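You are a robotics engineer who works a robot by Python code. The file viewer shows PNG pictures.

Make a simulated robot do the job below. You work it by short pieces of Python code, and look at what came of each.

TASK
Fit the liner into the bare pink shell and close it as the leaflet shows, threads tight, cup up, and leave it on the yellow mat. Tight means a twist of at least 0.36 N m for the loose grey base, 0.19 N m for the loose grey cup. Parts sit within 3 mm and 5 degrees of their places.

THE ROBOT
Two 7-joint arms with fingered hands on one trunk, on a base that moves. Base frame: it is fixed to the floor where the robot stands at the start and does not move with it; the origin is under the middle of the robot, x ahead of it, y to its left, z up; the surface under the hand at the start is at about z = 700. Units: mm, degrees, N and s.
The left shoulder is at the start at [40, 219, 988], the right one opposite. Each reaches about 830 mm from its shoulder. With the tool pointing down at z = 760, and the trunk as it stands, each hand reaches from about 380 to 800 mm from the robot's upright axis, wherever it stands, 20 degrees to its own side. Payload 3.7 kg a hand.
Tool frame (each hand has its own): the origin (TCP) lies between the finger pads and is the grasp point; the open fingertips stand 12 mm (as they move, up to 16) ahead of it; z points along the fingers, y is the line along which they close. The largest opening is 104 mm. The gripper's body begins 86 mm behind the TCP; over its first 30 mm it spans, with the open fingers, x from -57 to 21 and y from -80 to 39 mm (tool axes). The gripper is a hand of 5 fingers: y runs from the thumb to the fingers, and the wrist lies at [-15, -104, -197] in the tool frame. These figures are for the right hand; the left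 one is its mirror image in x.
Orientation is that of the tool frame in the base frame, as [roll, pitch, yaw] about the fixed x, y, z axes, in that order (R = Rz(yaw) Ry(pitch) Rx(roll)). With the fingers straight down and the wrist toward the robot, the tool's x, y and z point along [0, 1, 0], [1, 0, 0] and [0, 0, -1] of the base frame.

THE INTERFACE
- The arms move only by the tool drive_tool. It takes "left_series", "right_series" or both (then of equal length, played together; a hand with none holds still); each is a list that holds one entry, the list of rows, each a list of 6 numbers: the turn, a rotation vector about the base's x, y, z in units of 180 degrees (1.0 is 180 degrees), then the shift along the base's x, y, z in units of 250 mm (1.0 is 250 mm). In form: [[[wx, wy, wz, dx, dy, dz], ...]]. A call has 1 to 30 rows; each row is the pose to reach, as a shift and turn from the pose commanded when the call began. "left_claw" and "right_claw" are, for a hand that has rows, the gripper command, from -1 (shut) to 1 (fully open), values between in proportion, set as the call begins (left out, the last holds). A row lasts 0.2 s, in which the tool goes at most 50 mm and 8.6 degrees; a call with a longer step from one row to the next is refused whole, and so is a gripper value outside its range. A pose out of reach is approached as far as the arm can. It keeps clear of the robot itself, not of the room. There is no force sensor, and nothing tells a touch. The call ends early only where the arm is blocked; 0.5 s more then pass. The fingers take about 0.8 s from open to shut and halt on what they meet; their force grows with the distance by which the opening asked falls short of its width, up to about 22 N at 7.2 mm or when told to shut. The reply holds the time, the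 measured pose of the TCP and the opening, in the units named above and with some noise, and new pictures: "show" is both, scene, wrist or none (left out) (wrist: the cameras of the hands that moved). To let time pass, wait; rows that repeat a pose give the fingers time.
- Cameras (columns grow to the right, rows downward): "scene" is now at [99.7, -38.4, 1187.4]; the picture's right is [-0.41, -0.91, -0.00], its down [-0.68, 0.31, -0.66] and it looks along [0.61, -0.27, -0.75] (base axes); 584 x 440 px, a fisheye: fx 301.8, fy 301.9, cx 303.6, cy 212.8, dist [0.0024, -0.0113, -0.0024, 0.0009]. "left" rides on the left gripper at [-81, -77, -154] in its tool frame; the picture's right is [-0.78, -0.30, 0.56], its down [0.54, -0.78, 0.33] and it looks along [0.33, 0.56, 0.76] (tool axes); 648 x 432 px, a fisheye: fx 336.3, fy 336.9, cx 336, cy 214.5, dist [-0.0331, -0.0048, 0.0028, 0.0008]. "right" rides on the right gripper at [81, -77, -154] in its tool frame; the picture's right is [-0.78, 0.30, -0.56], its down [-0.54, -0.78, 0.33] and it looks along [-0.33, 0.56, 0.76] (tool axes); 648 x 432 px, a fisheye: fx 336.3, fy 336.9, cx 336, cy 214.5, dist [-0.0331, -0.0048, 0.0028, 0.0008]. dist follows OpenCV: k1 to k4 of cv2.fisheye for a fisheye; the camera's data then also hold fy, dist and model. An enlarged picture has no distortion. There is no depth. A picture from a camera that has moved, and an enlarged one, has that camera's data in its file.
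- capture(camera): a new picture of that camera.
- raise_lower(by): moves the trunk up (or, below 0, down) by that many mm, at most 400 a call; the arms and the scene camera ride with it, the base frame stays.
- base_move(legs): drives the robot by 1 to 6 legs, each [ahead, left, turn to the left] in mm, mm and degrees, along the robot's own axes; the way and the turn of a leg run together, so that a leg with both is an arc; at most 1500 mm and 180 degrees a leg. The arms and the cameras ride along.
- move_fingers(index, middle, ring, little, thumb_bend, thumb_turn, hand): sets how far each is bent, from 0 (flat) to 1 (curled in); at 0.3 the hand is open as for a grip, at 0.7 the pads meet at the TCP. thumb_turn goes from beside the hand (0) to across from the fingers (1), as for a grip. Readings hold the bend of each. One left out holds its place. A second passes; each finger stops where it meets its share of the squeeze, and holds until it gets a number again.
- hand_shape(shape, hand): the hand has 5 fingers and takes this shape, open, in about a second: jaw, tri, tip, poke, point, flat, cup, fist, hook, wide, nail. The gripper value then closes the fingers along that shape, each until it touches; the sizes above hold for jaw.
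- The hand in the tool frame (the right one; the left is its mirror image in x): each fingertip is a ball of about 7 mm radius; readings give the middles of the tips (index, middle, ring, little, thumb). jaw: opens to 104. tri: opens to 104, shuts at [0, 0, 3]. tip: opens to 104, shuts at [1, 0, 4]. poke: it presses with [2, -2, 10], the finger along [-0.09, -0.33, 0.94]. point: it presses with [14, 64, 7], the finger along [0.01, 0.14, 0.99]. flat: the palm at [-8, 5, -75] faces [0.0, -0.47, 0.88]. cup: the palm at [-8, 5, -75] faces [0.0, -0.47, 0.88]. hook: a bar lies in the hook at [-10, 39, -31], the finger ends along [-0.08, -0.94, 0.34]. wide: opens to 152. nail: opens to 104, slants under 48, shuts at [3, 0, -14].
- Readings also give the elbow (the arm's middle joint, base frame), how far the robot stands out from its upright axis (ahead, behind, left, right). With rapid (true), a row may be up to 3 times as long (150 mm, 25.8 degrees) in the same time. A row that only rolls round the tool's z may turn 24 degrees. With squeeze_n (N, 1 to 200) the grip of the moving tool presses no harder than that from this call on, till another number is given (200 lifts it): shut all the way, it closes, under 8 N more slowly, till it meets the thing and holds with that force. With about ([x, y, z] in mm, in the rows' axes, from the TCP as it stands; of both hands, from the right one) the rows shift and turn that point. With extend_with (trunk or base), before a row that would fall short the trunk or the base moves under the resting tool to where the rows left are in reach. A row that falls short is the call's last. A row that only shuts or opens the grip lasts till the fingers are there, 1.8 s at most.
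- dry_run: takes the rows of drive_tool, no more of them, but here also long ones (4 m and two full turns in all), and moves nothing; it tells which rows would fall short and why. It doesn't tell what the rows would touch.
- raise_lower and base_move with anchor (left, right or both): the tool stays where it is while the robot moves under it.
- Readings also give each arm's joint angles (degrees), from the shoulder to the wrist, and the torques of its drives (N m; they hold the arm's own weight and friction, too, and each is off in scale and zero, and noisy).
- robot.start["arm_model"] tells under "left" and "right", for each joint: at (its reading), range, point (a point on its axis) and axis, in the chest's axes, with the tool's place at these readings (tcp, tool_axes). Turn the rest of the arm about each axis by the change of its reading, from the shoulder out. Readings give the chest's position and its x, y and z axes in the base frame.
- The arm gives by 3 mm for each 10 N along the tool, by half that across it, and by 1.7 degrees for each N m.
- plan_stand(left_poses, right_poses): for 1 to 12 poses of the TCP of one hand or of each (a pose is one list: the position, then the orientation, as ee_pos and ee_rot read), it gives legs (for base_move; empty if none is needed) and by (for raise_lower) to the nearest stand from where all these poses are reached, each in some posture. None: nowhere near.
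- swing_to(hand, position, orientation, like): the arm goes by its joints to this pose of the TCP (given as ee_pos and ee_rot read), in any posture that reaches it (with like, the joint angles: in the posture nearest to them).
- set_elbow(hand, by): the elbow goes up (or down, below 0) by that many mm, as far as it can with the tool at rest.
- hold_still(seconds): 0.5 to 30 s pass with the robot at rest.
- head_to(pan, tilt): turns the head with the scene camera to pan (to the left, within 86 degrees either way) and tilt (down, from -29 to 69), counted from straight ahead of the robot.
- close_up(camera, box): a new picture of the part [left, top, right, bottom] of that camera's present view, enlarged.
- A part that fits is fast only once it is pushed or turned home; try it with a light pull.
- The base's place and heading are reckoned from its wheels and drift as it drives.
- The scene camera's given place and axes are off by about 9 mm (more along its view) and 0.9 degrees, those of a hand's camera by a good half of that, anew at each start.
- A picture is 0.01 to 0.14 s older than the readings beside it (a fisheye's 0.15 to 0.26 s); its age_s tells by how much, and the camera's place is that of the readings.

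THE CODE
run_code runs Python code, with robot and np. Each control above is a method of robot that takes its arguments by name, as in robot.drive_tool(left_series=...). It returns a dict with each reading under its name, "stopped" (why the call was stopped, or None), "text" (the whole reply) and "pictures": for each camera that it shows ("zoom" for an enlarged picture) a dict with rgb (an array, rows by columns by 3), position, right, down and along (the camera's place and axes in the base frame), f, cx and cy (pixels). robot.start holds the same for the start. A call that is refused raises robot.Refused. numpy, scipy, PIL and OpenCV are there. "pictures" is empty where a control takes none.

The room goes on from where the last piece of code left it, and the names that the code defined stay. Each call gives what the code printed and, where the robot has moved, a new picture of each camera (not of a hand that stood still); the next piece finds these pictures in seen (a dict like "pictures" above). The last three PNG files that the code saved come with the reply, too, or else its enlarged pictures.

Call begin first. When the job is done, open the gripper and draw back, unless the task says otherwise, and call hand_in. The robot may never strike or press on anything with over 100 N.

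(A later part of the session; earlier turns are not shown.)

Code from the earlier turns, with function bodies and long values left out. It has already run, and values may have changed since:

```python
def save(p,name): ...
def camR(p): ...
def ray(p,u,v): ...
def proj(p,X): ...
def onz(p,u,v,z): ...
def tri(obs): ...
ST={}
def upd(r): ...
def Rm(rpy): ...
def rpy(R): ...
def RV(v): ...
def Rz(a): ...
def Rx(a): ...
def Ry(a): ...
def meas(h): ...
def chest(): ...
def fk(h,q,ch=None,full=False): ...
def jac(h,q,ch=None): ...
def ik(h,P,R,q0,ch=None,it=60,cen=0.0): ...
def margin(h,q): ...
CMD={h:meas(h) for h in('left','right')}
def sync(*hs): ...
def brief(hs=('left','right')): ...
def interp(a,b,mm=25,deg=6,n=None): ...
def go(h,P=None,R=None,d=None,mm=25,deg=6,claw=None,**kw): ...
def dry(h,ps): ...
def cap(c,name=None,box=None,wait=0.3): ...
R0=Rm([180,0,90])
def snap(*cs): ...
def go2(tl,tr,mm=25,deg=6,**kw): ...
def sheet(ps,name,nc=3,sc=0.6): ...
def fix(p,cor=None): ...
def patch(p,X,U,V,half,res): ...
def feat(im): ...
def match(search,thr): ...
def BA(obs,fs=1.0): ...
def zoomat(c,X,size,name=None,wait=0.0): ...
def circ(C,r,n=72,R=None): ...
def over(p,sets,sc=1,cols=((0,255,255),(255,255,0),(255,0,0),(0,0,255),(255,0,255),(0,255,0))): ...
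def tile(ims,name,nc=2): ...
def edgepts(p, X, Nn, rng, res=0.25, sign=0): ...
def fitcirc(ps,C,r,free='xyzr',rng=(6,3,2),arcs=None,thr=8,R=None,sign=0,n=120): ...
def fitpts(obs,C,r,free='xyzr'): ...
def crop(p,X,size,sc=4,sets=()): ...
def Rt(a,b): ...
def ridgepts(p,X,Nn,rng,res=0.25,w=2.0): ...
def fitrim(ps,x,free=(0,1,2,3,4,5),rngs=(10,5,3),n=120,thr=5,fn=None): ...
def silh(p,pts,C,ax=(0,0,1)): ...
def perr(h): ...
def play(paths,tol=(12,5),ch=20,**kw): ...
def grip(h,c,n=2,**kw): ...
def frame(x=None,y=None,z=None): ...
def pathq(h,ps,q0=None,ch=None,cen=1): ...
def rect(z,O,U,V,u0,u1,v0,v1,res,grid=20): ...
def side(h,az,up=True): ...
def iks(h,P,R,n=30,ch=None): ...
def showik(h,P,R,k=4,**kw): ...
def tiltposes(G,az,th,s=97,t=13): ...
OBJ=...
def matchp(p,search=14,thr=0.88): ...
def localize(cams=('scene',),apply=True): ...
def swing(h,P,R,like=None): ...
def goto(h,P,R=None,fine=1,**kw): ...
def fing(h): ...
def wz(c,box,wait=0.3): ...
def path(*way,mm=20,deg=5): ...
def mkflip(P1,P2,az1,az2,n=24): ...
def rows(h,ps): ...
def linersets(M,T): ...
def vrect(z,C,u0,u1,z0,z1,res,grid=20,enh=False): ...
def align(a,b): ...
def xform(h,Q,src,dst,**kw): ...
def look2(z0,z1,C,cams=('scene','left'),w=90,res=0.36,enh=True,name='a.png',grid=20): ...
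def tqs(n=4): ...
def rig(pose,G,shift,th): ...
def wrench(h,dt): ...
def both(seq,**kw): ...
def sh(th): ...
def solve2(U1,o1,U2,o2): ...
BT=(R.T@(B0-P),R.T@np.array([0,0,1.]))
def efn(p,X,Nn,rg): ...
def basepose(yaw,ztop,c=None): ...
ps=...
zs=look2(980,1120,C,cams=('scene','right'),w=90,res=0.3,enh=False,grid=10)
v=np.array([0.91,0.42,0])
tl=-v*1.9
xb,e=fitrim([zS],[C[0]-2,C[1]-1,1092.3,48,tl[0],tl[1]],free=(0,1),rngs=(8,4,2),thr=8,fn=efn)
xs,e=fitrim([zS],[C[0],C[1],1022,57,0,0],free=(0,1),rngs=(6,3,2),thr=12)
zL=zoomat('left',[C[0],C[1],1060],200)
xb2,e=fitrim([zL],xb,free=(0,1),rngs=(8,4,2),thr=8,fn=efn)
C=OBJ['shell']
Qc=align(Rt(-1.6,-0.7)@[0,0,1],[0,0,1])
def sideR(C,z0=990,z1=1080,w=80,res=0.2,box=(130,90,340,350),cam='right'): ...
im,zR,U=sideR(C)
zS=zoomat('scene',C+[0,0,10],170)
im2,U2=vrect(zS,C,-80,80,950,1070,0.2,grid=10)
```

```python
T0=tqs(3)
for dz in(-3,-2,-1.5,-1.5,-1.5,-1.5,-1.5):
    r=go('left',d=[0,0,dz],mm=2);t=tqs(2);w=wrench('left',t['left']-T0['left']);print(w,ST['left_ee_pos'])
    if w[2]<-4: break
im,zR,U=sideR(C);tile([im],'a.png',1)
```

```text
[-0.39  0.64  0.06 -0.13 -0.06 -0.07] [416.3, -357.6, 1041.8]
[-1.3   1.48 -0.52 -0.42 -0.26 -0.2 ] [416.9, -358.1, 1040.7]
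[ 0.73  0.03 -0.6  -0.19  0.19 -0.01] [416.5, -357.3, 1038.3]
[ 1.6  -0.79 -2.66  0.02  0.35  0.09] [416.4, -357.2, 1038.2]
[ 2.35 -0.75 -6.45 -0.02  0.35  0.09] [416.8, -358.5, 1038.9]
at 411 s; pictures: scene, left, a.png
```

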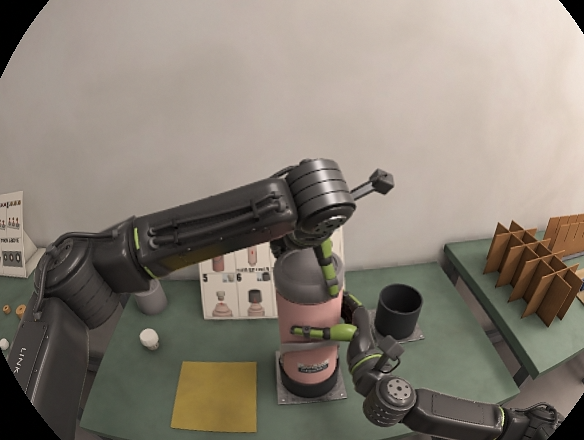

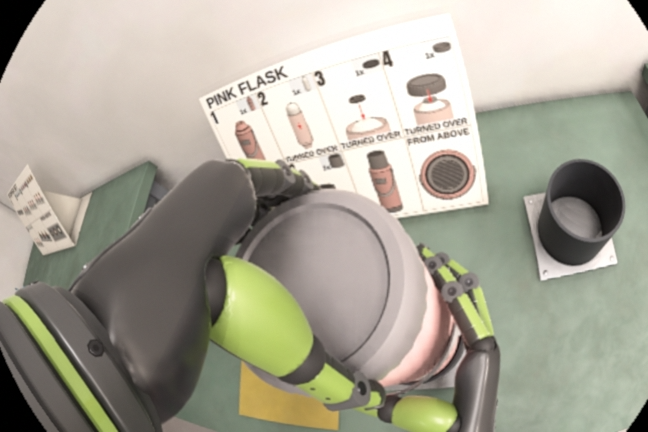

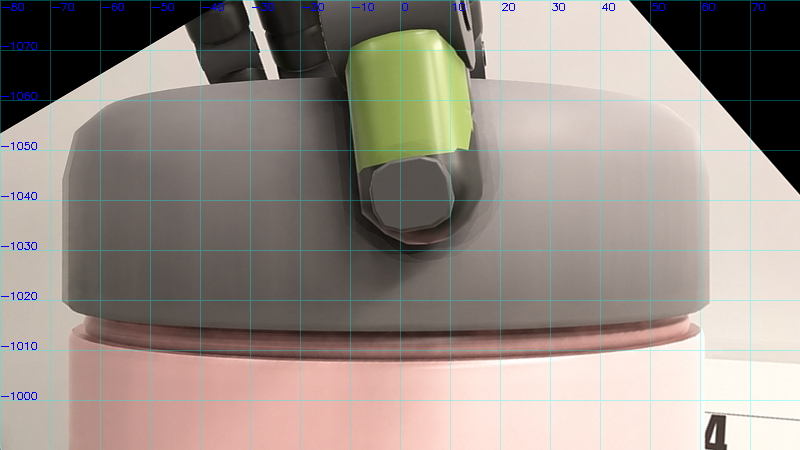

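```python
def turn(h,ang,c,dz=0,deg=3,**kw):
    p,R=CMD[h];off=AXOFF[h];n=max(1,int(np.ceil(abs(ang)/deg)));cc=np.array([c[0],c[1],0])-off
    return play({h:[(cc+Rz(ang*k/n)@(p-cc)+[0,0,dz*k/n],Rz(ang*k/n)@R) for k in range(1,n+1)]},ch=30,**kw)
AXOFF={'left':perr('left')[0]*[1,1,0],'right':np.zeros(3)};print(AXOFF)
r=go('left',d=[0,0,0.7])
TR0=tqs(2)['right'];tot=0;LOG=[]
def step(ang,pitch=3.0,n=1,h='left',o='right'):
    global tot
    r=turn(h,-ang,C,-pitch*ang/360);tot+=ang;t=tqs(n);w=wrench(o,t[o]-TR0)
    P=meas(o)[0];mz=w[5]+np.cross((P-C)/1000,w[:3])[2]
    LOG.append((tot,np.array(ST[h+'_joint angles']),t[h]))
    print('%4d yaw %6.1f t5-7'%(tot,ST[h+'_ee_rot'][2]-90),t[h][4:],'other F',w[:3].round(1),'Mz %.2f'%mz,'err',perr(h)[0].round(1),perr(h)[1].round(1))
    return t[h][6],mz,r['bad']
print(T0['left'])
for k in range(6):
    t7,mz,bad=step(5)
    if abs(t7-T0['left'][6])>0.35 or bad: break
im,zR,U=sideR(C);tile([im],'a.png',1)
```

```text
{'left': array([ 0.25, -1.06,  0.  ]), 'right': array([0., 0., 0.])}
[17.95  1.54  5.45 -1.42 -0.89  0.09  0.13]
   5 yaw   15.5 t5-7 [-0.11  0.33  0.14] other F [1.5 2.3 0.3] Mz -0.30 err [-0.5 -1.2  2.6] [ 0.3 -0.   0.5]
  10 yaw   10.4 t5-7 [-0.35  0.21  0.13] other F [ 0.4  0.9 -0.3] Mz -0.04 err [-0.  -0.9  2.7] [ 0.2 -0.3  0.4]
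  15 yaw    5.6 t5-7 [-0.17  0.5   0.17] other F [ 0.2  1.9 -0.1] Mz -0.12 err [ 0.9 -0.6  2.8] [ 0.2 -0.2  0.6]
  20 yaw    0.6 t5-7 [-0.39  0.42  0.17] other F [ 0.8  3.4 -0.7] Mz -0.32 err [ 1.4 -0.6  2.9] [ 0.2 -0.2  0.6]
  25 yaw   -4.5 t5-7 [-0.32  0.48  0.17] other F [-0.6  2.1 -0. ] Mz -0.14 err [ 0.1 -0.3  3.7] [-0.2 -0.1  0.5]
  30 yaw   -9.6 t5-7 [-0.34  0.65  0.18] other F [-0.7  2.2  0.1] Mz -0.03 err [0.8 0.6 2.7] [-0.3 -0.1  0.4]
at 420 s; pictures: scene, left, a.png
```

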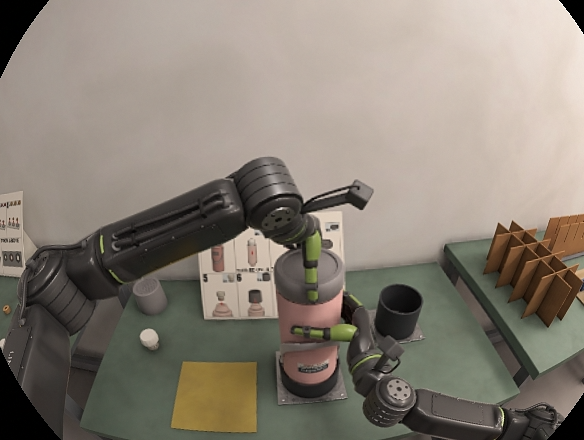

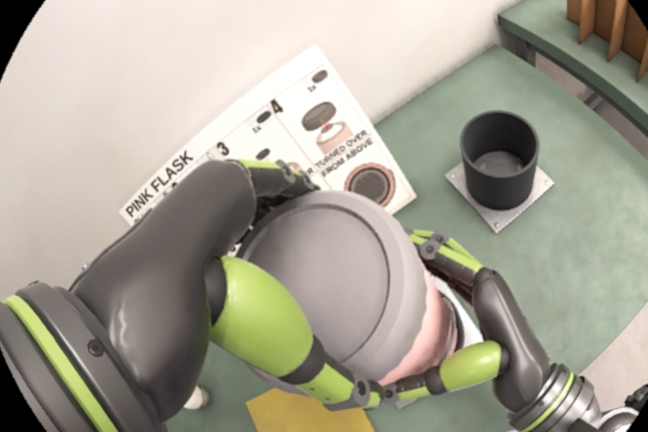

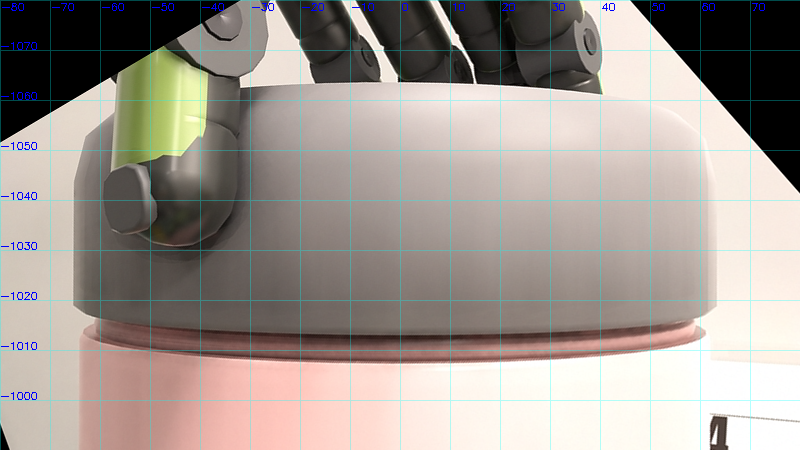

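```python
r=go('left',d=[-0.7,0.7,0])
for k in range(15):
    t7,mz,bad=step(5)
    if abs(t7-T0['left'][6])>0.35 or bad: break
im,zR,U=sideR(C);tile([im],'a.png',1);fing('left');fing('right')
```

```text
35 yaw  -14.5 t5-7 [-0.07  0.52  0.17] other F [0.2 2.5 0.5] Mz -0.18 err [1.4 0.5 2.4] [-0.1 -0.3  0.5]
  40 yaw  -19.5 t5-7 [-0.19  0.61  0.18] other F [ 1.1  3.7 -0.5] Mz -0.42 err [1.5 0.7 2.6] [-0.   0.   0.5]
  45 yaw  -24.8 t5-7 [0.28 0.61 0.21] other F [0.8 3.3 0.2] Mz -0.33 err [0.7 0.9 2.8] [ 0.  -0.   0.2]
  50 yaw  -29.6 t5-7 [0.43 0.51 0.27] other F [ 2.2  2.4 -0.8] Mz -0.09 err [1.5 1.4 2.8] [-0.2 -0.2  0.4]
  55 yaw  -34.5 t5-7 [0.4  0.8  0.23] other F [ 2.6  3.4 -0.9] Mz -0.04 err [1.1 1.2 3. ] [-0.3 -0.3  0.6]
  60 yaw  -39.5 t5-7 [0.34 0.58 0.26] other F [ 0.8  2.3 -0.8] Mz -0.08 err [ 1.7 -0.1  2.7] [-0.   0.   0.5]
  65 yaw  -44.8 t5-7 [0.52 0.69 0.24] other F [ 1.1  2.9 -1.5] Mz -0.09 err [1.4 1.7 2.6] [-0.3  0.1  0.2]
  70 yaw  -49.7 t5-7 [0.3  0.64 0.17] other F [ 0.7  3.4 -1.1] Mz -0.35 err [ 1.2 -0.3  3.6] [-0.2 -0.1  0.3]
  75 yaw  -54.6 t5-7 [0.6  0.67 0.22] other F [ 2.3  3.8 -2.2] Mz 0.07 err [0.5 0.2 3.6] [-0.1  0.2  0.4]
  80 yaw  -59.1 t5-7 [0.66 0.56 0.21] other F [ 1.   3.3 -0.7] Mz -0.08 err [0.9 0.4 1.1] [-0.2  0.1  0.9]
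  85 yaw  -64.5 t5-7 [0.7  0.64 0.21] other F [ 1.3  2.7 -1.3] Mz 0.15 err [1.9 2.2 3.2] [-0.2 -0.1  0.5]
  90 yaw  -69.4 t5-7 [0.84 0.62 0.19] other F [ 1.9  3.3 -1.7] Mz 0.02 err [1.2 1.6 3.3] [-0.3 -0.1  0.6]
  95 yaw  -74.6 t5-7 [0.81 0.56 0.2 ] other F [ 3.   5.2 -0.6] Mz -0.25 err [2.3 0.6 2.8] [-0.4  0.2  0.4]
 100 yaw  -79.5 t5-7 [0.95 0.38 0.21] other F [ 2.5  2.6 -1. ] Mz 0.28 err [1.3 0.8 3. ] [-0.2 -0.1  0.5]
 105 yaw  -84.3 t5-7 [0.87 0.52 0.16] other F [ 2.3  3.2 -2. ] Mz 0.21 err [2.2 1.1 2.2] [-0.2  0.1  0.7]
left w 113.8 [0.29, 0.28, 0.28, 0.33, 0.14, 0.97] [[-6.7, 62.0, -0.3], [11.0, 62.9, 1.9], [27.2, 61.9, 0.8], [43.6, 55.4, -17.4], [0.7, -66.3, -2.7]]
right w 106.7 [0.29, 0.29, 0.29, 0.31, 0.34, 0.97] [[6.4, 60.6, 1.7], [-10.5, 61.4, 3.8], [-26.6, 59.9, 1.2], [-42.8, 58.6, -19.8], [-0.1, -65.5, -0.7]]
at 439 s; pictures: scene, left, a.png
```

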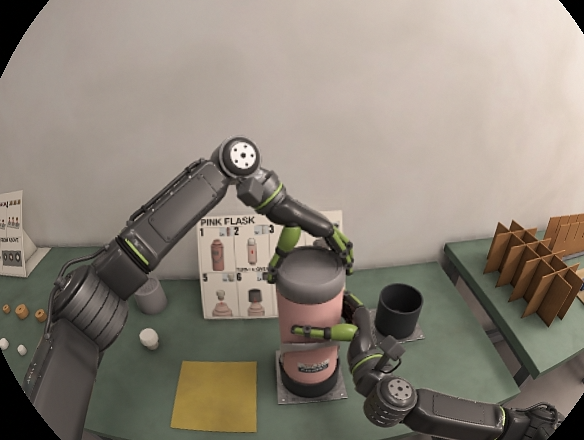

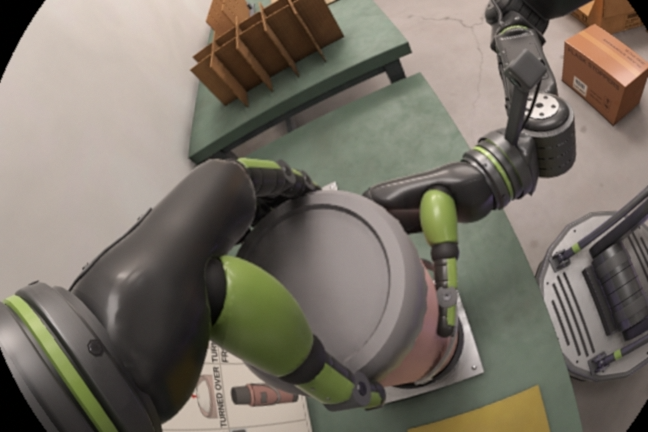

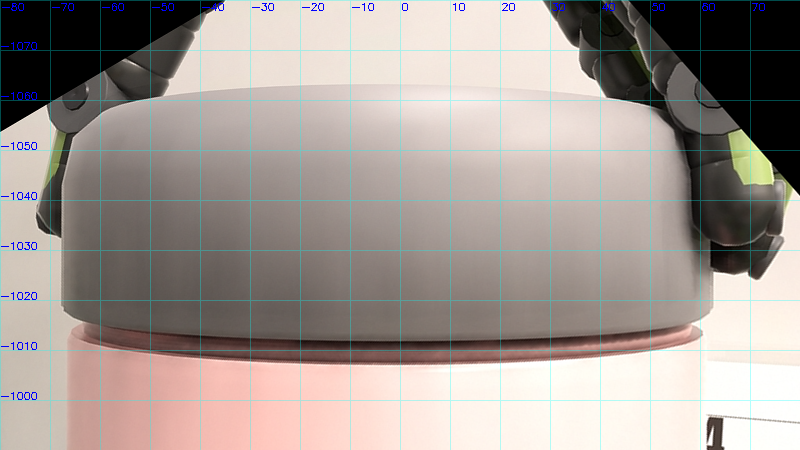

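```python
def gap(z,C,rr=60.5):
    d=C-z['position'];d[2]=0;d/=np.linalg.norm(d);U=np.array([d[1],-d[0],0])
    im=rect(z,np.array([C[0],C[1],0])-d*rr,U,np.array([0,0,-1.]),-12,8,-1024,-1008,0.05,grid=0).astype(float)
    return im
def regrasp(ztop,yaw=20,c=None):
    c=C if c is None else c
    r=grip('left',0.75,3);r=grip('left',1,2)
    sync('left');AXOFF['left']=np.zeros(3)
    r=go('left',d=[0,0,14],mm=7);cur=ST['left_ee_rot'][2]-90
    r=turn('left',yaw-cur,c,deg=7)
    R=Rz(yaw)@R0@Ry(-10.7);P=np.array([c[0],c[1],ztop])-R@BT[0]
    r=goto('left',P,R,mm=5);upd(robot.hold_still(seconds=0.5));tb=tqs(2)
    r=grip('left',0.8,2);r=grip('left',-1,7);fing('left')
    AXOFF['left']=perr('left')[0]*[1,1,0];t=tqs(2);print('after grip',wrench('left',t['left']-tb['left']),tb['left'][6],t['left'][6],perr('left'))
    return tb
Cr=np.array([411.0,-349.9,1021.8])
tb=regrasp(1050.5,c=Cr);C=Cr
im,zR,U=sideR(OBJ['shell']);tile([im],'a.png',1)
```

```text
left w 118.0 [0.26, 0.25, 0.26, 0.28, 0.38, 0.97] [[-5.9, 67.3, -2.4], [10.6, 68.0, -0.2], [28.5, 65.9, -3.9], [43.2, 59.4, -20.2], [-1.0, -62.3, 0.3]]
after grip [-0.56 -0.45 -1.86 -0.07  0.2   0.01] 0.11499999999999999 0.125 (array([ 0.54, -0.53,  0.97]), array([-0.12, -0.25,  0.04]))
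at 454 s; pictures: scene, left, a.png
```

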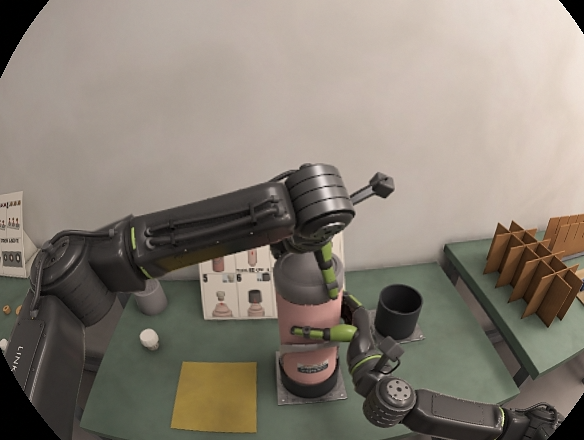

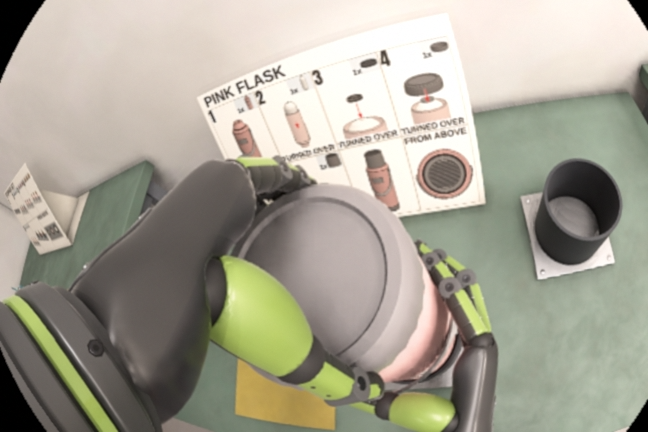

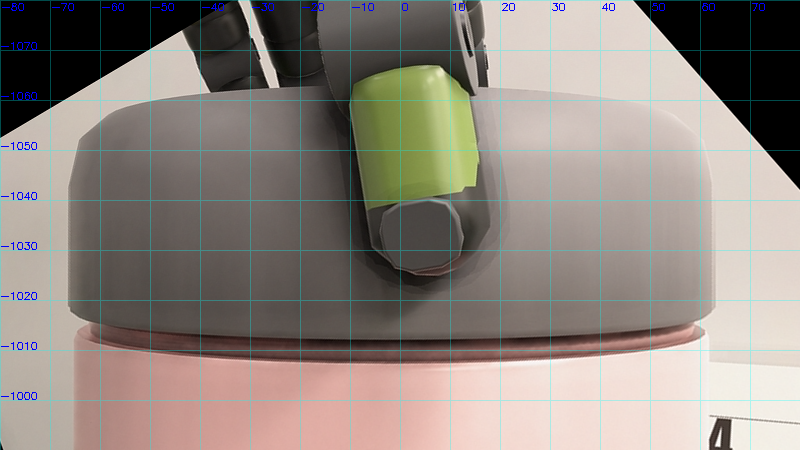

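```python
TR0=tqs(2)['right'];b7=0.125
for k in range(21):
    t7,mz,bad=step(5,3.3)
    if abs(t7-b7)>0.3 or bad: break
im,zR,U=sideR(OBJ['shell']);tile([im],'a.png',1);fing('left');fing('right')
```

```text
110 yaw   15.3 t5-7 [-0.24  0.05  0.13] other F [ 2.3  0.6 -1.2] Mz 0.10 err [ 0.3 -0.2  1.5] [-0.1 -0.1  0.3]
 115 yaw   10.5 t5-7 [-0.34  0.2   0.12] other F [ 2.8  0.6 -0.5] Mz 0.29 err [0.7 0.7 1.8] [ 0.2 -0.1  0.5]
 120 yaw    5.4 t5-7 [-0.18  0.52  0.19] other F [0.9 0.2 0.2] Mz 0.30 err [ 0.4 -0.4  2.7] [ 0.2 -0.3  0.5]
 125 yaw    0.4 t5-7 [0.11 0.53 0.16] other F [ 0.5 -0.3 -0.2] Mz 0.38 err [1.5 1.  1.4] [ 0.2 -0.2  0.4]
 130 yaw   -4.9 t5-7 [-0.29  0.79  0.25] other F [ 0.3  0.7 -1.1] Mz 0.28 err [ 1.5 -0.2  1.9] [ 0.1 -0.2  0.1]
 135 yaw  -10.0 t5-7 [-0.23  0.83  0.26] other F [-0.8  0.3  0.1] Mz 0.32 err [1.3 0.5 2.2] [-0.  -0.2  0. ]
 140 yaw  -14.5 t5-7 [-0.18  0.97  0.25] other F [ 1.2  1.5 -0.7] Mz 0.31 err [0.6 0.1 2.2] [-0.1 -0.1  0.5]
 145 yaw  -19.9 t5-7 [-0.18  0.97  0.25] other F [ 1.4  3.2 -0.9] Mz -0.06 err [0.4 0.5 2.9] [-0.1 -0.2  0.1]
 150 yaw  -24.6 t5-7 [-0.19  0.89  0.21] other F [ 0.2  1.1 -0.6] Mz 0.31 err [1.4 0.3 1.6] [ 0.1 -0.3  0.4]
 155 yaw  -29.8 t5-7 [0.06 0.93 0.25] other F [ 0.7  1.3 -0.3] Mz 0.42 err [0.5 1.  2.3] [-0.  -0.2  0.2]
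 160 yaw  -34.7 t5-7 [0.01 0.92 0.23] other F [-1.2  0.4 -0.1] Mz 0.41 err [1.1 0.3 1.8] [-0.2 -0.1  0.3]
 165 yaw  -39.6 t5-7 [-0.05  1.04  0.16] other F [-0.1  2.3  0.1] Mz 0.21 err [1.3 0.2 1.7] [-0.5 -0.2  0.5]
 170 yaw  -44.8 t5-7 [0.15 0.88 0.2 ] other F [ 0.2  1.7 -0.3] Mz 0.39 err [1.  0.  2.1] [-0.5  0.1  0.3]
 175 yaw  -49.4 t5-7 [0.09 1.05 0.2 ] other F [-0.9  2.  -0.1] Mz 0.23 err [1.  2.2 2.8] [-0.1 -0.1  0.6]
 180 yaw  -54.7 t5-7 [0.43 0.93 0.23] other F [-0.3  0.  -0.7] Mz 0.76 err [0.8 1.6 2.3] [-0.4 -0.   0.4]
 185 yaw  -59.7 t5-7 [0.41 0.99 0.19] other F [ 1.6  2.6 -0.6] Mz 0.35 err [0.6 1.7 2.3] [-0.3  0.1  0.3]
 190 yaw  -64.5 t5-7 [0.29 0.93 0.15] other F [-0.6  1.6 -0.2] Mz 0.40 err [0.7 0.5 1.9] [-0.2  0.   0.5]
 195 yaw  -69.6 t5-7 [0.43 0.94 0.13] other F [-0.6  1.   0.3] Mz 0.73 err [1.1 1.2 2.5] [-0.2 -0.1  0.4]
 200 yaw  -74.6 t5-7 [0.66 0.88 0.17] other F [ 0.9  2.1 -0.2] Mz 0.35 err [0.  1.2 2.3] [-0.5  0.2  0.5]
 205 yaw  -79.6 t5-7 [0.72 0.81 0.15] other F [-0.   1.4 -0.2] Mz 0.60 err [0.1 0.7 2.4] [-0.3  0.   0.5]
 210 yaw  -84.8 t5-7 [0.62 0.88 0.15] other F [ 0.2  2.5 -0. ] Mz 0.35 err [1.2 1.6 2.3] [-0.2  0.1  0.2]
left w 117.4 [0.28, 0.26, 0.27, 0.28, 0.21, 0.97] [[-5.8, 65.2, -0.9], [10.6, 66.5, -1.1], [27.9, 63.7, -1.0], [43.2, 59.4, -20.2], [0.3, -64.7, -0.8]]
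right w 106.4 [0.29, 0.29, 0.3, 0.31, 0.34, 0.97] [[5.6, 60.1, 0.6], [-10.4, 60.7, 3.5], [-27.8, 60.1, 0.0], [-42.8, 58.6, -19.8], [1.5, -66.9, -0.7]]
at 482 s; pictures: scene, left, a.png
```

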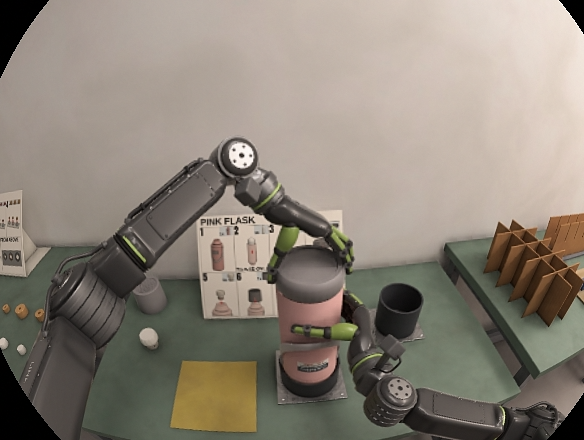

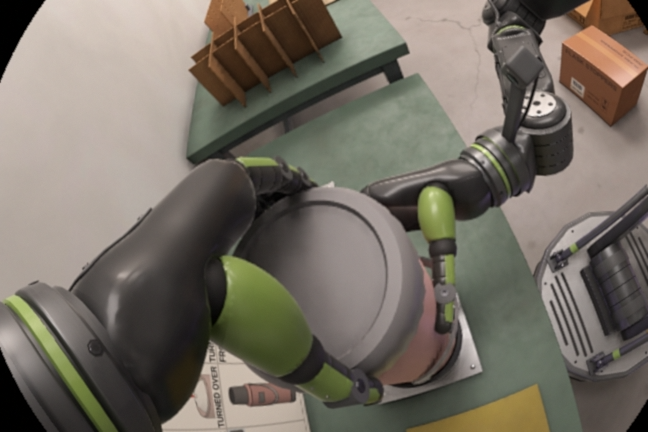

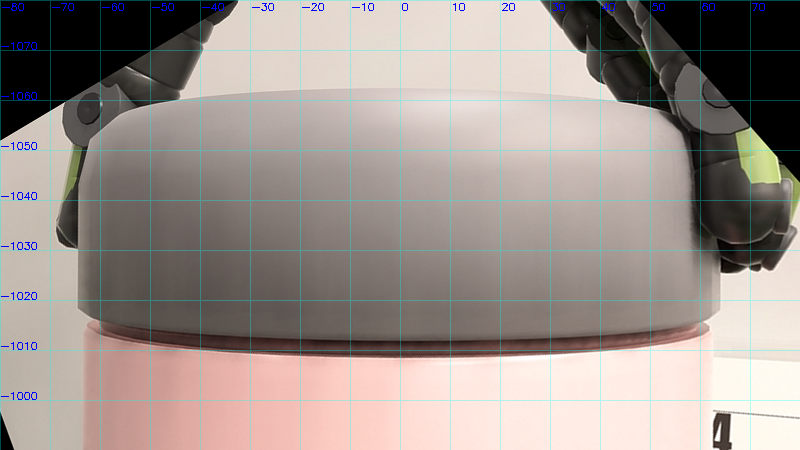

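```python
C=np.array([410.4,-349.6,1021.8])
tb=regrasp(1050,c=C);TR0=tqs(2)['right']
for k in range(21):
    t7,mz,bad=step(5,3.0)
    if abs(t7-b7)>0.3 or bad: break
im,zR,U=sideR(OBJ['shell']);tile([im],'a.png',1);fing('left');fing('right')
```

```text
left w 121.6 [0.25, 0.25, 0.26, 0.26, 0.38, 0.98] [[-6.4, 69.1, -4.0], [11.0, 69.8, -3.1], [28.9, 66.1, -3.5], [42.7, 59.8, -21.5], [-0.1, -61.5, -1.7]]
after grip [ 1.02 -3.45 -1.45  0.49  0.27  0.33] 0.12 0.15000000000000002 (array([ 0.54,  0.17, -0.53]), array([ 0.2 , -0.24,  0.16]))
 215 yaw   15.1 t5-7 [-0.04  0.51  0.12] other F [1.4 1.8 0.1] Mz -0.17 err [0.3 2.2 0.1] [ 0.1 -0.4  0.2]
 220 yaw    9.9 t5-7 [0.01 0.59 0.12] other F [ 0.8  0.7 -0.6] Mz 0.10 err [0.  1.9 1.1] [-0.  -0.5 -0. ]
 225 yaw    5.3 t5-7 [-0.39  0.69  0.17] other F [1.2 3.2 0.3] Mz -0.34 err [0.5 1.9 1.2] [-0.3 -0.5  0.4]
 230 yaw    0.2 t5-7 [-0.22  0.76  0.18] other F [1.3 3.3 0.4] Mz -0.35 err [-0.5  1.  -0.5] [-0.2 -0.4  0.3]
 235 yaw   -4.8 t5-7 [-0.13  0.89  0.18] other F [0.6 3.1 0.9] Mz -0.30 err [ 0.5  1.8 -0.3] [ 0.  -0.6  0.3]
 240 yaw   -9.8 t5-7 [0.17 0.88 0.21] other F [ 2.3  2.5 -0.1] Mz -0.02 err [-0.3  2.5 -0.3] [-0.3 -0.4  0.3]
 245 yaw  -15.1 t5-7 [-0.02  0.9   0.16] other F [ 1.1  4.8 -0. ] Mz -0.54 err [ 0.   1.5 -0. ] [-0.3 -0.6  0. ]
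 250 yaw  -19.8 t5-7 [0.21 0.94 0.21] other F [1.4 3.8 0.4] Mz -0.28 err [0.  2.8 1.8] [-0.1 -0.4  0.3]
 255 yaw  -25.2 t5-7 [0.28 1.1  0.22] other F [0.7 3.  0.6] Mz -0.08 err [-1.   1.4 -0.5] [-0.4 -0.6 -0.1]
 260 yaw  -29.7 t5-7 [0.21 1.16 0.18] other F [1.5 4.2 0.4] Mz -0.25 err [-0.   1.9 -0.2] [-0.5 -0.5  0.4]
 265 yaw  -34.9 t5-7 [0.32 0.99 0.2 ] other F [1.9 4.8 0.6] Mz -0.34 err [0.6 0.9 0.7] [-0.5 -0.4  0.2]
 270 yaw  -39.6 t5-7 [0.43 1.14 0.2 ] other F [1.9 4.1 0.1] Mz -0.12 err [-0.5  0.6 -0. ] [-0.5 -0.5  0.5]
 275 yaw  -44.6 t5-7 [0.46 1.06 0.22] other F [ 1.6  5.2 -0.2] Mz -0.44 err [0.3 2.2 0.8] [-0.7 -0.3  0.5]
 280 yaw  -49.6 t5-7 [0.5  1.07 0.18] other F [ 2.4  5.9 -0.6] Mz -0.27 err [ 0.5  1.9 -0.1] [-0.6 -0.2  0.5]
 285 yaw  -54.7 t5-7 [0.7  0.93 0.18] other F [ 2.1  4.6 -0.1] Mz -0.05 err [-0.7  2.2  0.9] [-0.5  0.   0.4]
 290 yaw  -59.9 t5-7 [0.71 0.96 0.16] other F [1.3 4.9 0.2] Mz -0.13 err [ 0.8  2.3 -0.1] [-0.4 -0.2  0.2]
 295 yaw  -64.7 t5-7 [0.84 1.11 0.17] other F [2.8 5.5 0.3] Mz -0.04 err [-0.5  3.1 -0.1] [-0.6 -0.2  0.4]
 300 yaw  -69.9 t5-7 [1.12 0.93 0.14] other F [ 2.5  6.3 -0. ] Mz -0.18 err [-0.8  2.8 -0.1] [-0.5 -0.1  0.2]
 305 yaw  -74.8 t5-7 [1.14 0.92 0.19] other F [3.6 6.5 0.4] Mz -0.18 err [-0.4  2.2  1.2] [-0.6 -0.1  0.3]
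 310 yaw  -79.8 t5-7 [1.12 0.93 0.16] other F [ 0.9  5.2 -0.7] Mz -0.11 err [-0.   0.9  1.5] [-0.2 -0.   0.2]
 315 yaw  -84.7 t5-7 [1.34 0.85 0.15] other F [ 2.9  5.8 -0.4] Mz -0.20 err [-0.1  0.9  0.9] [-0.4 -0.   0.4]
left w 120.6 [0.26, 0.25, 0.26, 0.26, 0.38, 0.97] [[-6.1, 67.3, -3.1], [10.9, 67.7, -1.8], [28.6, 65.0, -2.0], [43.2, 60.1, -21.3], [-1.0, -61.6, -1.6]]
right w 106.6 [0.3, 0.29, 0.3, 0.31, 0.34, 0.97] [[7.8, 60.6, 1.9], [-11.1, 61.0, 3.2], [-26.8, 59.8, 0.5], [-42.8, 58.6, -19.8], [-0.6, -65.7, -1.0]]
at 525 s; pictures: scene, left, a.png
```

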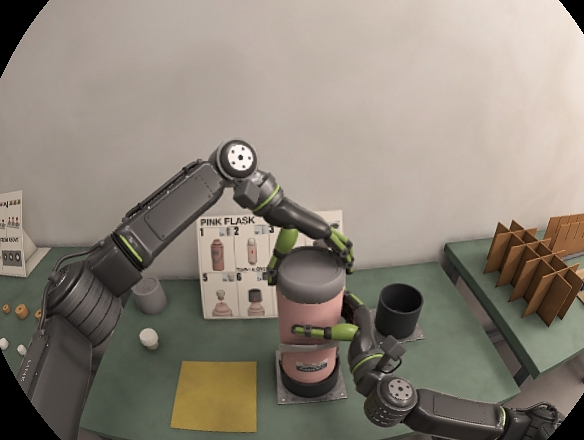

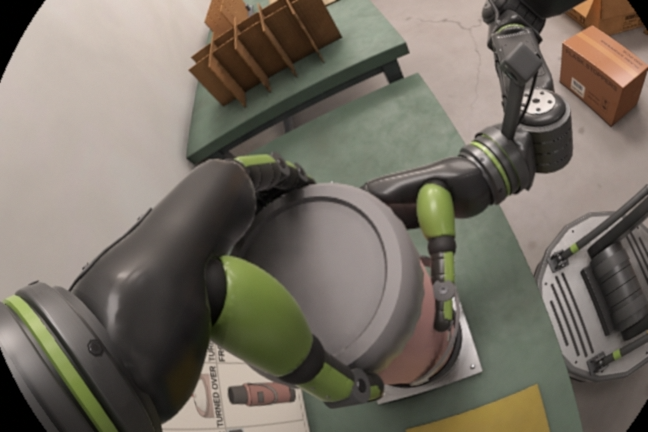

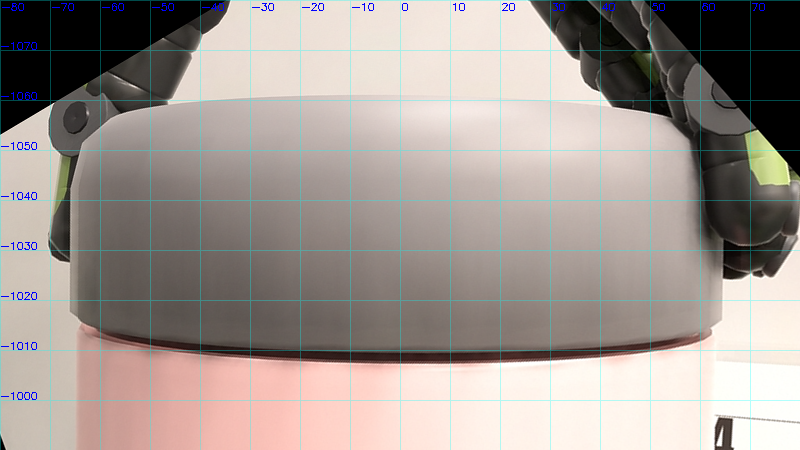

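```python
print(BT);BT=(BT[0]-[0,3,0],BT[1])
C=np.array([410.6,-349.4,1021.8])
tb=regrasp(1049.5,c=C);TR0=tqs(2)['right']
for k in range(26):
    t7,mz,bad=step(4,3.0)
    if abs(t7-b7)>0.25 or bad: break
im,zR,U=sideR(OBJ['shell']);tile([im],'a.png',1);fing('left');fing('right')
```

```text
(array([  5.49,   0.86, -17.8 ]), array([-0.21, -0.  , -0.98]))
left w 117.1 [0.27, 0.26, 0.26, 0.29, 0.38, 0.97] [[-6.0, 66.0, -1.7], [10.7, 67.6, -0.3], [27.8, 65.6, -3.2], [42.4, 58.0, -20.4], [-0.8, -62.7, -0.3]]
after grip [ 0.69 -2.25 -3.32  0.2  -0.    0.14] 0.12 0.13 (array([ 1.82, -1.16, -0.83]), array([-0.13,  0.06,  0.08]))
 319 yaw   16.1 t5-7 [-0.57  0.16  0.12] other F [ 1.5  1.  -0.7] Mz -0.08 err [ 1.9 -0.6 -0.8] [ 0.1 -0.1  0.1]
 323 yaw   12.1 t5-7 [-0.38  0.44  0.13] other F [ 0.7  1.8 -0.7] Mz -0.23 err [-0.2  0.3 -0.3] [ 0.3 -0.1  0.1]
 327 yaw    8.4 t5-7 [-0.57  0.58  0.17] other F [ 0.4  3.1 -0.5] Mz -0.45 err [-0.   0.3 -0.1] [ 0.3 -0.2  0.4]
 331 yaw    3.9 t5-7 [-0.27  0.56  0.16] other F [ 1.3  2.3 -0. ] Mz -0.20 err [0.7 0.4 0.2] [ 0.3 -0.1 -0.1]
 335 yaw    0.1 t5-7 [-0.45  0.76  0.19] other F [ 0.7  1.9 -0.2] Mz -0.03 err [0.7 1.2 0.8] [0.1 0.  0.1]
 339 yaw   -3.5 t5-7 [-0.45  0.86  0.14] other F [ 1.   4.3 -0.9] Mz -0.41 err [-0.   0.6 -0.7] [ 0.  -0.   0.5]
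 343 yaw   -7.7 t5-7 [-0.52  0.79  0.18] other F [ 0.3  2.7 -1. ] Mz -0.15 err [-0.4  1.3  1.2] [-0.  -0.2  0.3]
 347 yaw  -11.7 t5-7 [-0.15  0.83  0.17] other F [ 0.6  3.5 -0.8] Mz -0.21 err [0.3 1.5 1.1] [ 0.2 -0.2  0.3]
 351 yaw  -15.8 t5-7 [-0.19  0.98  0.2 ] other F [ 0.9  4.  -0.3] Mz -0.12 err [ 1.6  2.3 -0.2] [ 0.1 -0.5  0.3]
 355 yaw  -20.0 t5-7 [-0.06  1.07  0.26] other F [-0.7  4.8 -0.4] Mz -0.26 err [1.2 1.4 0.4] [-0.2 -0.5  0.1]
 359 yaw  -23.7 t5-7 [-0.04  1.02  0.24] other F [-0.9  4.  -0.5] Mz -0.07 err [1.4 1.5 0.3] [ 0.  -0.4  0.4]
 363 yaw  -27.9 t5-7 [-0.09  1.11  0.22] other F [-0.1  6.2 -1.5] Mz -0.49 err [0.6 2.6 0.7] [-0.  -0.3  0.2]
 367 yaw  -31.6 t5-7 [-0.14  1.07  0.19] other F [-0.8  4.2 -1. ] Mz -0.11 err [ 0.   2.3 -0.9] [-0.2 -0.5  0.5]
 371 yaw  -35.7 t5-7 [0.01 1.22 0.19] other F [ 1.1  6.6 -1.3] Mz -0.26 err [ 0.5  1.4 -0.9] [-0.2 -0.5  0.4]
 375 yaw  -39.8 t5-7 [0.03 1.3  0.22] other F [ 0.3  6.3 -1. ] Mz -0.25 err [ 2.7  2.1 -0.5] [-0.  -0.6  0.3]
 379 yaw  -43.8 t5-7 [0.57 1.   0.3 ] other F [ 0.1  5.2 -1.5] Mz -0.04 err [0.1 1.4 1.3] [-0.1 -0.6  0.3]
 383 yaw  -47.9 t5-7 [0.48 1.08 0.27] other F [ 0.   5.5 -0.9] Mz -0.14 err [1.  3.1 0.8] [-0.2 -0.7  0.2]
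 387 yaw  -51.5 t5-7 [0.17 1.28 0.13] other F [ 0.8  6.1 -1.3] Mz -0.09 err [1.  2.9 1. ] [-0.2 -0.3  0.6]
 391 yaw  -55.8 t5-7 [0.31 1.32 0.16] other F [-0.3  7.2 -0.2] Mz -0.31 err [1.8 2.3 1.6] [-0.1 -0.2  0.2]
 395 yaw  -59.5 t5-7 [0.47 1.39 0.15] other F [ 2.2  7.4 -0.2] Mz -0.08 err [1.6 2.8 1.1] [ 0.1 -0.2  0.5]
 399 yaw  -63.7 t5-7 [0.56 1.32 0.15] other F [ 0.3  7.7 -1.5] Mz -0.24 err [2.1 2.9 1.2] [ 0.  -0.3  0.3]
 403 yaw  -67.6 t5-7 [0.48 1.4  0.11] other F [ 0.8  8.6 -1.1] Mz -0.27 err [1.5 3.6 1.3] [ 0.1 -0.3  0.4]
 407 yaw  -71.4 t5-7 [0.75 1.42 0.12] other F [ 0.3  7.8 -1. ] Mz -0.21 err [0.9 2.8 1.6] [ 0.1 -0.3  0.6]
 411 yaw  -75.3 t5-7 [0.89 1.36 0.12] other F [ 0.4  7.7 -1. ] Mz -0.10 err [0.5 2.9 1.5] [ 0.1 -0.3  0.7]
 415 yaw  -79.6 t5-7 [0.86 1.54 0.11] other F [ 0.2  8.4 -1.5] Mz -0.20 err [1.  2.8 1.6] [ 0.1 -0.3  0.4]
 419 yaw  -83.4 t5-7 [1.03 1.37 0.1 ] other F [ 0.7  8.4 -1.3] Mz -0.23 err [2.1 3.8 0.9] [ 0.1 -0.2  0.6]
left w 115.1 [0.29, 0.27, 0.27, 0.3, 0.22, 0.97] [[-6.9, 63.0, -0.9], [9.7, 65.0, 0.9], [27.4, 62.8, -1.2], [42.8, 57.5, -19.3], [1.0, -64.9, -0.4]]
right w 99.7 [0.3, 0.29, 0.3, 0.31, 0.34, 0.97] [[5.8, 60.9, 1.7], [-11.5, 59.6, 3.9], [-26.9, 59.2, 0.1], [-42.8, 58.6, -19.8], [-0.1, -64.1, 0.0]]
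at 575 s; pictures: scene, right, left, a.png
```

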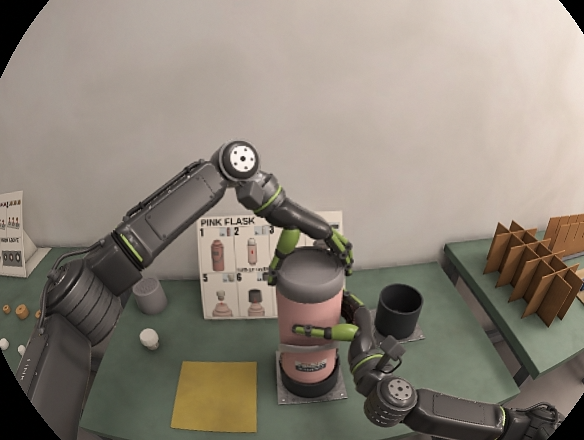

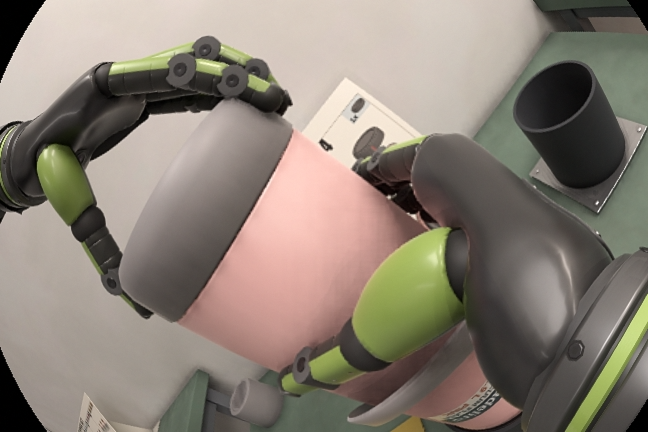

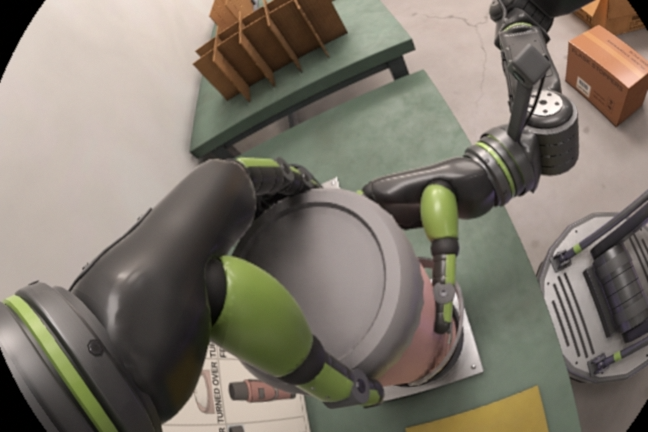

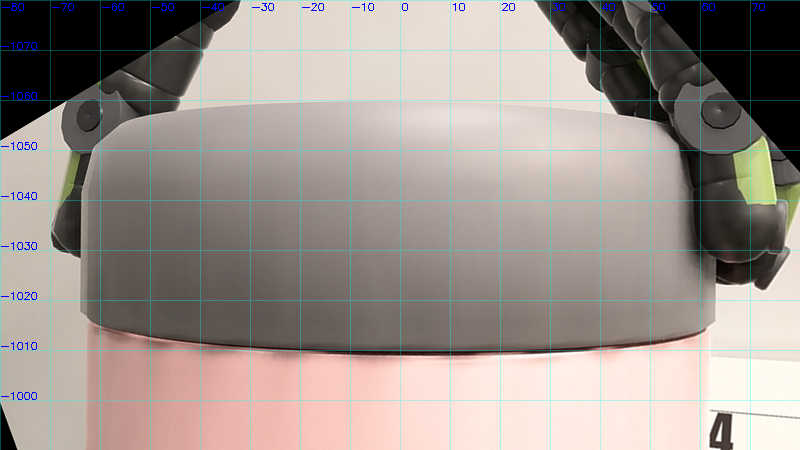

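```python
C=np.array([411.0,-348.0,1021.8])
tb=regrasp(1049.0,yaw=15,c=np.array([410.6,-349.4,0]));AXOFF['left']=np.zeros(3);TR0=tqs(3)['right'];print(TR0)
def step(ang,pitch=3.0,n=2,h='left',o='right',kf=0.2):
    global tot,FO
    p,R=CMD[h];cc=C*[1,1,0];d=np.r_[np.clip(kf*FO[:2],-1,1),-pitch*ang/360];m=max(1,int(np.ceil(abs(ang)/3)))
    r=play({h:[(cc+Rz(-ang*k/m)@(p-cc)+d*k/m,Rz(-ang*k/m)@R) for k in range(1,m+1)]});tot+=ang;t=tqs(n);w=wrench(o,t[o]-TR0);FO=w[:3]
    P=meas(o)[0];mz=w[5]+np.cross((P-C)/1000,w[:3])[2]
    print('%4d yaw %6.1f t5-7'%(tot,ST[h+'_ee_rot'][2]-90),t[h][4:],'other F',w[:3].round(1),'Mz %.2f'%mz,'err',perr(h)[0].round(1),perr(h)[1].round(1),perr(o)[1].round(1))
    return t[h][6],mz,r['bad']
FO=np.zeros(3)
for k in range(30):
    t7,mz,bad=step(3)
    if abs(t7-b7)>0.25 or bad: break
im,zR,U=sideR(OBJ['shell']);tile([im],'a.png',1);fing('left');fing('right')
```

```text
left w 118.3 [0.27, 0.26, 0.26, 0.3, 0.38, 0.97] [[-6.3, 66.0, -1.9], [11.3, 67.1, 0.2], [28.3, 66.7, -3.1], [43.7, 58.3, -21.2], [-1.2, -61.1, 0.1]]
after grip [-0.36 -0.63 -2.16  0.19 -0.02  0.13] 0.11499999999999999 0.08 (array([ 0.98, -0.85,  0.47]), array([ 0.34, -0.11,  0.14]))
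[10.21  2.03  4.45  3.8  -0.56 -0.32  0.08]
 422 yaw   12.2 t5-7 [-0.54  0.12  0.12] other F [-1.2 -1.6 -0.3] Mz 0.30 err [ 1.7 -0.7  0.8] [ 0.4 -0.1  0.2] [ 0.3  0.1 -0. ]
 425 yaw    9.5 t5-7 [-0.65  0.54  0.2 ] other F [-1.1 -0.3 -0. ] Mz 0.11 err [0.6 0.  1.6] [ 0.  -0.2  0.5] [0.2 0.2 0.1]
 428 yaw    6.4 t5-7 [-0.2   0.33  0.14] other F [ 0.2  0.3 -0.7] Mz 0.08 err [ 0.3 -0.1  1.2] [ 0.2 -0.3  0.5] [0.2 0.  0.1]
 431 yaw    3.5 t5-7 [0.02 0.64 0.22] other F [-0.8  0.3 -0.3] Mz 0.06 err [ 1.1 -0.4  1.2] [ 0.  -0.3  0.6] [0.2 0.  0.1]
 434 yaw    0.5 t5-7 [-0.03  0.8   0.25] other F [-0.4  0.8 -0.5] Mz 0.03 err [ 1.1 -0.2  1.1] [ 0.5 -0.2  0.5] [0.2 0.1 0.1]
 437 yaw   -2.4 t5-7 [-0.24  0.87  0.23] other F [0.3 0.7 0.5] Mz 0.05 err [1.9 0.3 2.1] [ 0.2 -0.3  0.7] [0.1 0.1 0.3]
 440 yaw   -5.6 t5-7 [0.17 0.83 0.27] other F [ 1.1  1.1 -0.1] Mz -0.02 err [1.7 0.2 2.1] [ 0.2 -0.4  0.5] [0.1 0.1 0.3]
 443 yaw   -8.5 t5-7 [0.15 0.68 0.23] other F [0.1 0.4 0.4] Mz 0.02 err [-0.1  0.7  1.4] [ 0.3 -0.2  0.5] [0.1 0.1 0.3]
 446 yaw  -11.8 t5-7 [-0.04  0.81  0.17] other F [ 0.  -0.6 -0.1] Mz 0.31 err [ 1.  -1.6  0.9] [ 0.1 -0.4  0.3] [0.1 0.1 0.3]
 449 yaw  -14.6 t5-7 [-0.16  0.83  0.15] other F [-0.1  1.1  0.1] Mz 0.04 err [ 1.4 -1.7  1. ] [-0.  -0.4  0.5] [0.1 0.1 0.3]
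 452 yaw  -17.7 t5-7 [0.15 0.69 0.25] other F [-0.2 -0.4  0.2] Mz 0.24 err [ 1.3 -1.2  1.2] [ 0.1 -0.6  0.4] [0.1 0.1 0.3]
 455 yaw  -20.9 t5-7 [0.28 0.89 0.33] other F [-1.2  0.3  0.1] Mz 0.16 err [0.6 0.  1.1] [ 0.  -0.4  0.2] [0.1 0.1 0.3]
 458 yaw  -23.9 t5-7 [0.36 0.93 0.29] other F [0.6 1.2 0.4] Mz 0.07 err [0.9 0.4 2.9] [-0.1 -0.5  0.2] [0.1 0.1 0.3]
 461 yaw  -26.4 t5-7 [0.15 0.8  0.26] other F [-0.1  1.3  0.2] Mz -0.00 err [1.4 0.  2.9] [ 0.3 -0.6  0.7] [0.2 0.2 0.3]
 464 yaw  -29.6 t5-7 [0.18 0.84 0.26] other F [-0.5  0.5  0.6] Mz 0.14 err [0.5 0.4 2.1] [-0.  -0.7  0.5] [0.2 0.2 0.1]
 467 yaw  -32.5 t5-7 [0.27 0.85 0.27] other F [ 0.1  2.1 -0.2] Mz -0.06 err [ 0.8 -0.7  2.2] [-0.  -0.6  0.6] [ 0.3  0.1 -0.1]
 470 yaw  -35.4 t5-7 [0.16 0.9  0.23] other F [-0.4  2.2 -0.5] Mz 0.02 err [ 1.  -1.1  2.2] [ 0.  -0.5  0.7] [ 0.3  0.1 -0.1]
 473 yaw  -38.7 t5-7 [0.14 0.66 0.24] other F [-1.1  1.3 -0.7] Mz 0.05 err [1.  0.  1.4] [-0.1 -0.4  0.4] [ 0.3  0.1 -0.1]
 476 yaw  -41.7 t5-7 [0.19 0.73 0.23] other F [-1.8  2.  -0.3] Mz -0.16 err [-0.2  0.5  2.2] [ 0.  -0.6  0.4] [0.1 0.1 0.1]
 479 yaw  -44.5 t5-7 [0.24 0.57 0.22] other F [-0.6  0.9 -0.5] Mz 0.07 err [-0.4 -0.1  2.8] [-0.1 -0.6  0.6] [0.1 0.2 0.1]
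 482 yaw  -47.7 t5-7 [0.2  0.71 0.21] other F [-1.2  2.1  0.6] Mz -0.18 err [-0.1 -0.5  2.9] [-0.2 -0.6  0.4] [0.1 0.3 0.1]
 485 yaw  -50.5 t5-7 [0.38 0.59 0.23] other F [-1.  -0.   0.1] Mz 0.27 err [-0.6  0.1  2.3] [-0.3 -0.5  0.6] [0.1 0.3 0.1]
 488 yaw  -53.9 t5-7 [0.34 0.68 0.3 ] other F [-1.7  1.4 -0.1] Mz 0.07 err [ 1.2 -1.8  1.5] [-0.1 -0.6  0.2] [0.1 0.3 0.1]
 491 yaw  -56.8 t5-7 [0.42 0.68 0.23] other F [-0.4  1.6 -0.2] Mz 0.06 err [ 1.2 -1.1  1.7] [-0.3 -0.6  0.3] [0.1 0.2 0.1]
 494 yaw  -59.7 t5-7 [0.33 0.57 0.21] other F [-1.4  0.9 -0.5] Mz 0.09 err [-0.1 -0.6  2.4] [-0.4 -0.3  0.4] [0.1 0.2 0.1]
 497 yaw  -62.7 t5-7 [0.64 0.6  0.24] other F [-0.2  1.7 -0. ] Mz 0.04 err [ 1.1 -0.2  2.4] [-0.3 -0.4  0.4] [0.1 0.2 0.1]
 500 yaw  -65.6 t5-7 [0.46 0.56 0.2 ] other F [0.2 2.  0.1] Mz 0.09 err [ 0.3 -0.   1.7] [-0.5 -0.3  0.5] [-0.  0. -0.]
 503 yaw  -68.5 t5-7 [0.33 0.52 0.23] other F [-0.3  0.8  0. ] Mz 0.33 err [ 0.2 -0.3  1.8] [-0.2 -0.2  0.6] [0.1 0.2 0.1]
 506 yaw  -71.8 t5-7 [0.44 0.69 0.16] other F [-0.9  1.7 -0.3] Mz 0.11 err [ 0.8 -0.6  2.5] [-0.3 -0.4  0.3] [-0.   0.2  0.1]
 509 yaw  -74.5 t5-7 [0.4  0.55 0.17] other F [-0.5  1.7 -0.4] Mz 0.04 err [0.3 1.  1.6] [-0.5 -0.1  0.6] [-0.   0.2  0.1]
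left w 116.7 [0.27, 0.26, 0.26, 0.3, 0.38, 0.97] [[-6.3, 66.0, -2.2], [10.5, 65.1, 1.1], [26.8, 65.1, -2.0], [43.3, 56.9, -19.7], [0.2, -63.6, -0.9]]
right w 99.9 [0.31, 0.3, 0.31, 0.31, 0.3, 0.97] [[6.0, 59.6, 2.2], [-10.6, 59.9, 3.1], [-26.9, 59.2, 0.1], [-42.8, 58.6, -19.8], [0.8, -64.0, -0.5]]
at 639 s; pictures: scene, left, a.png
```

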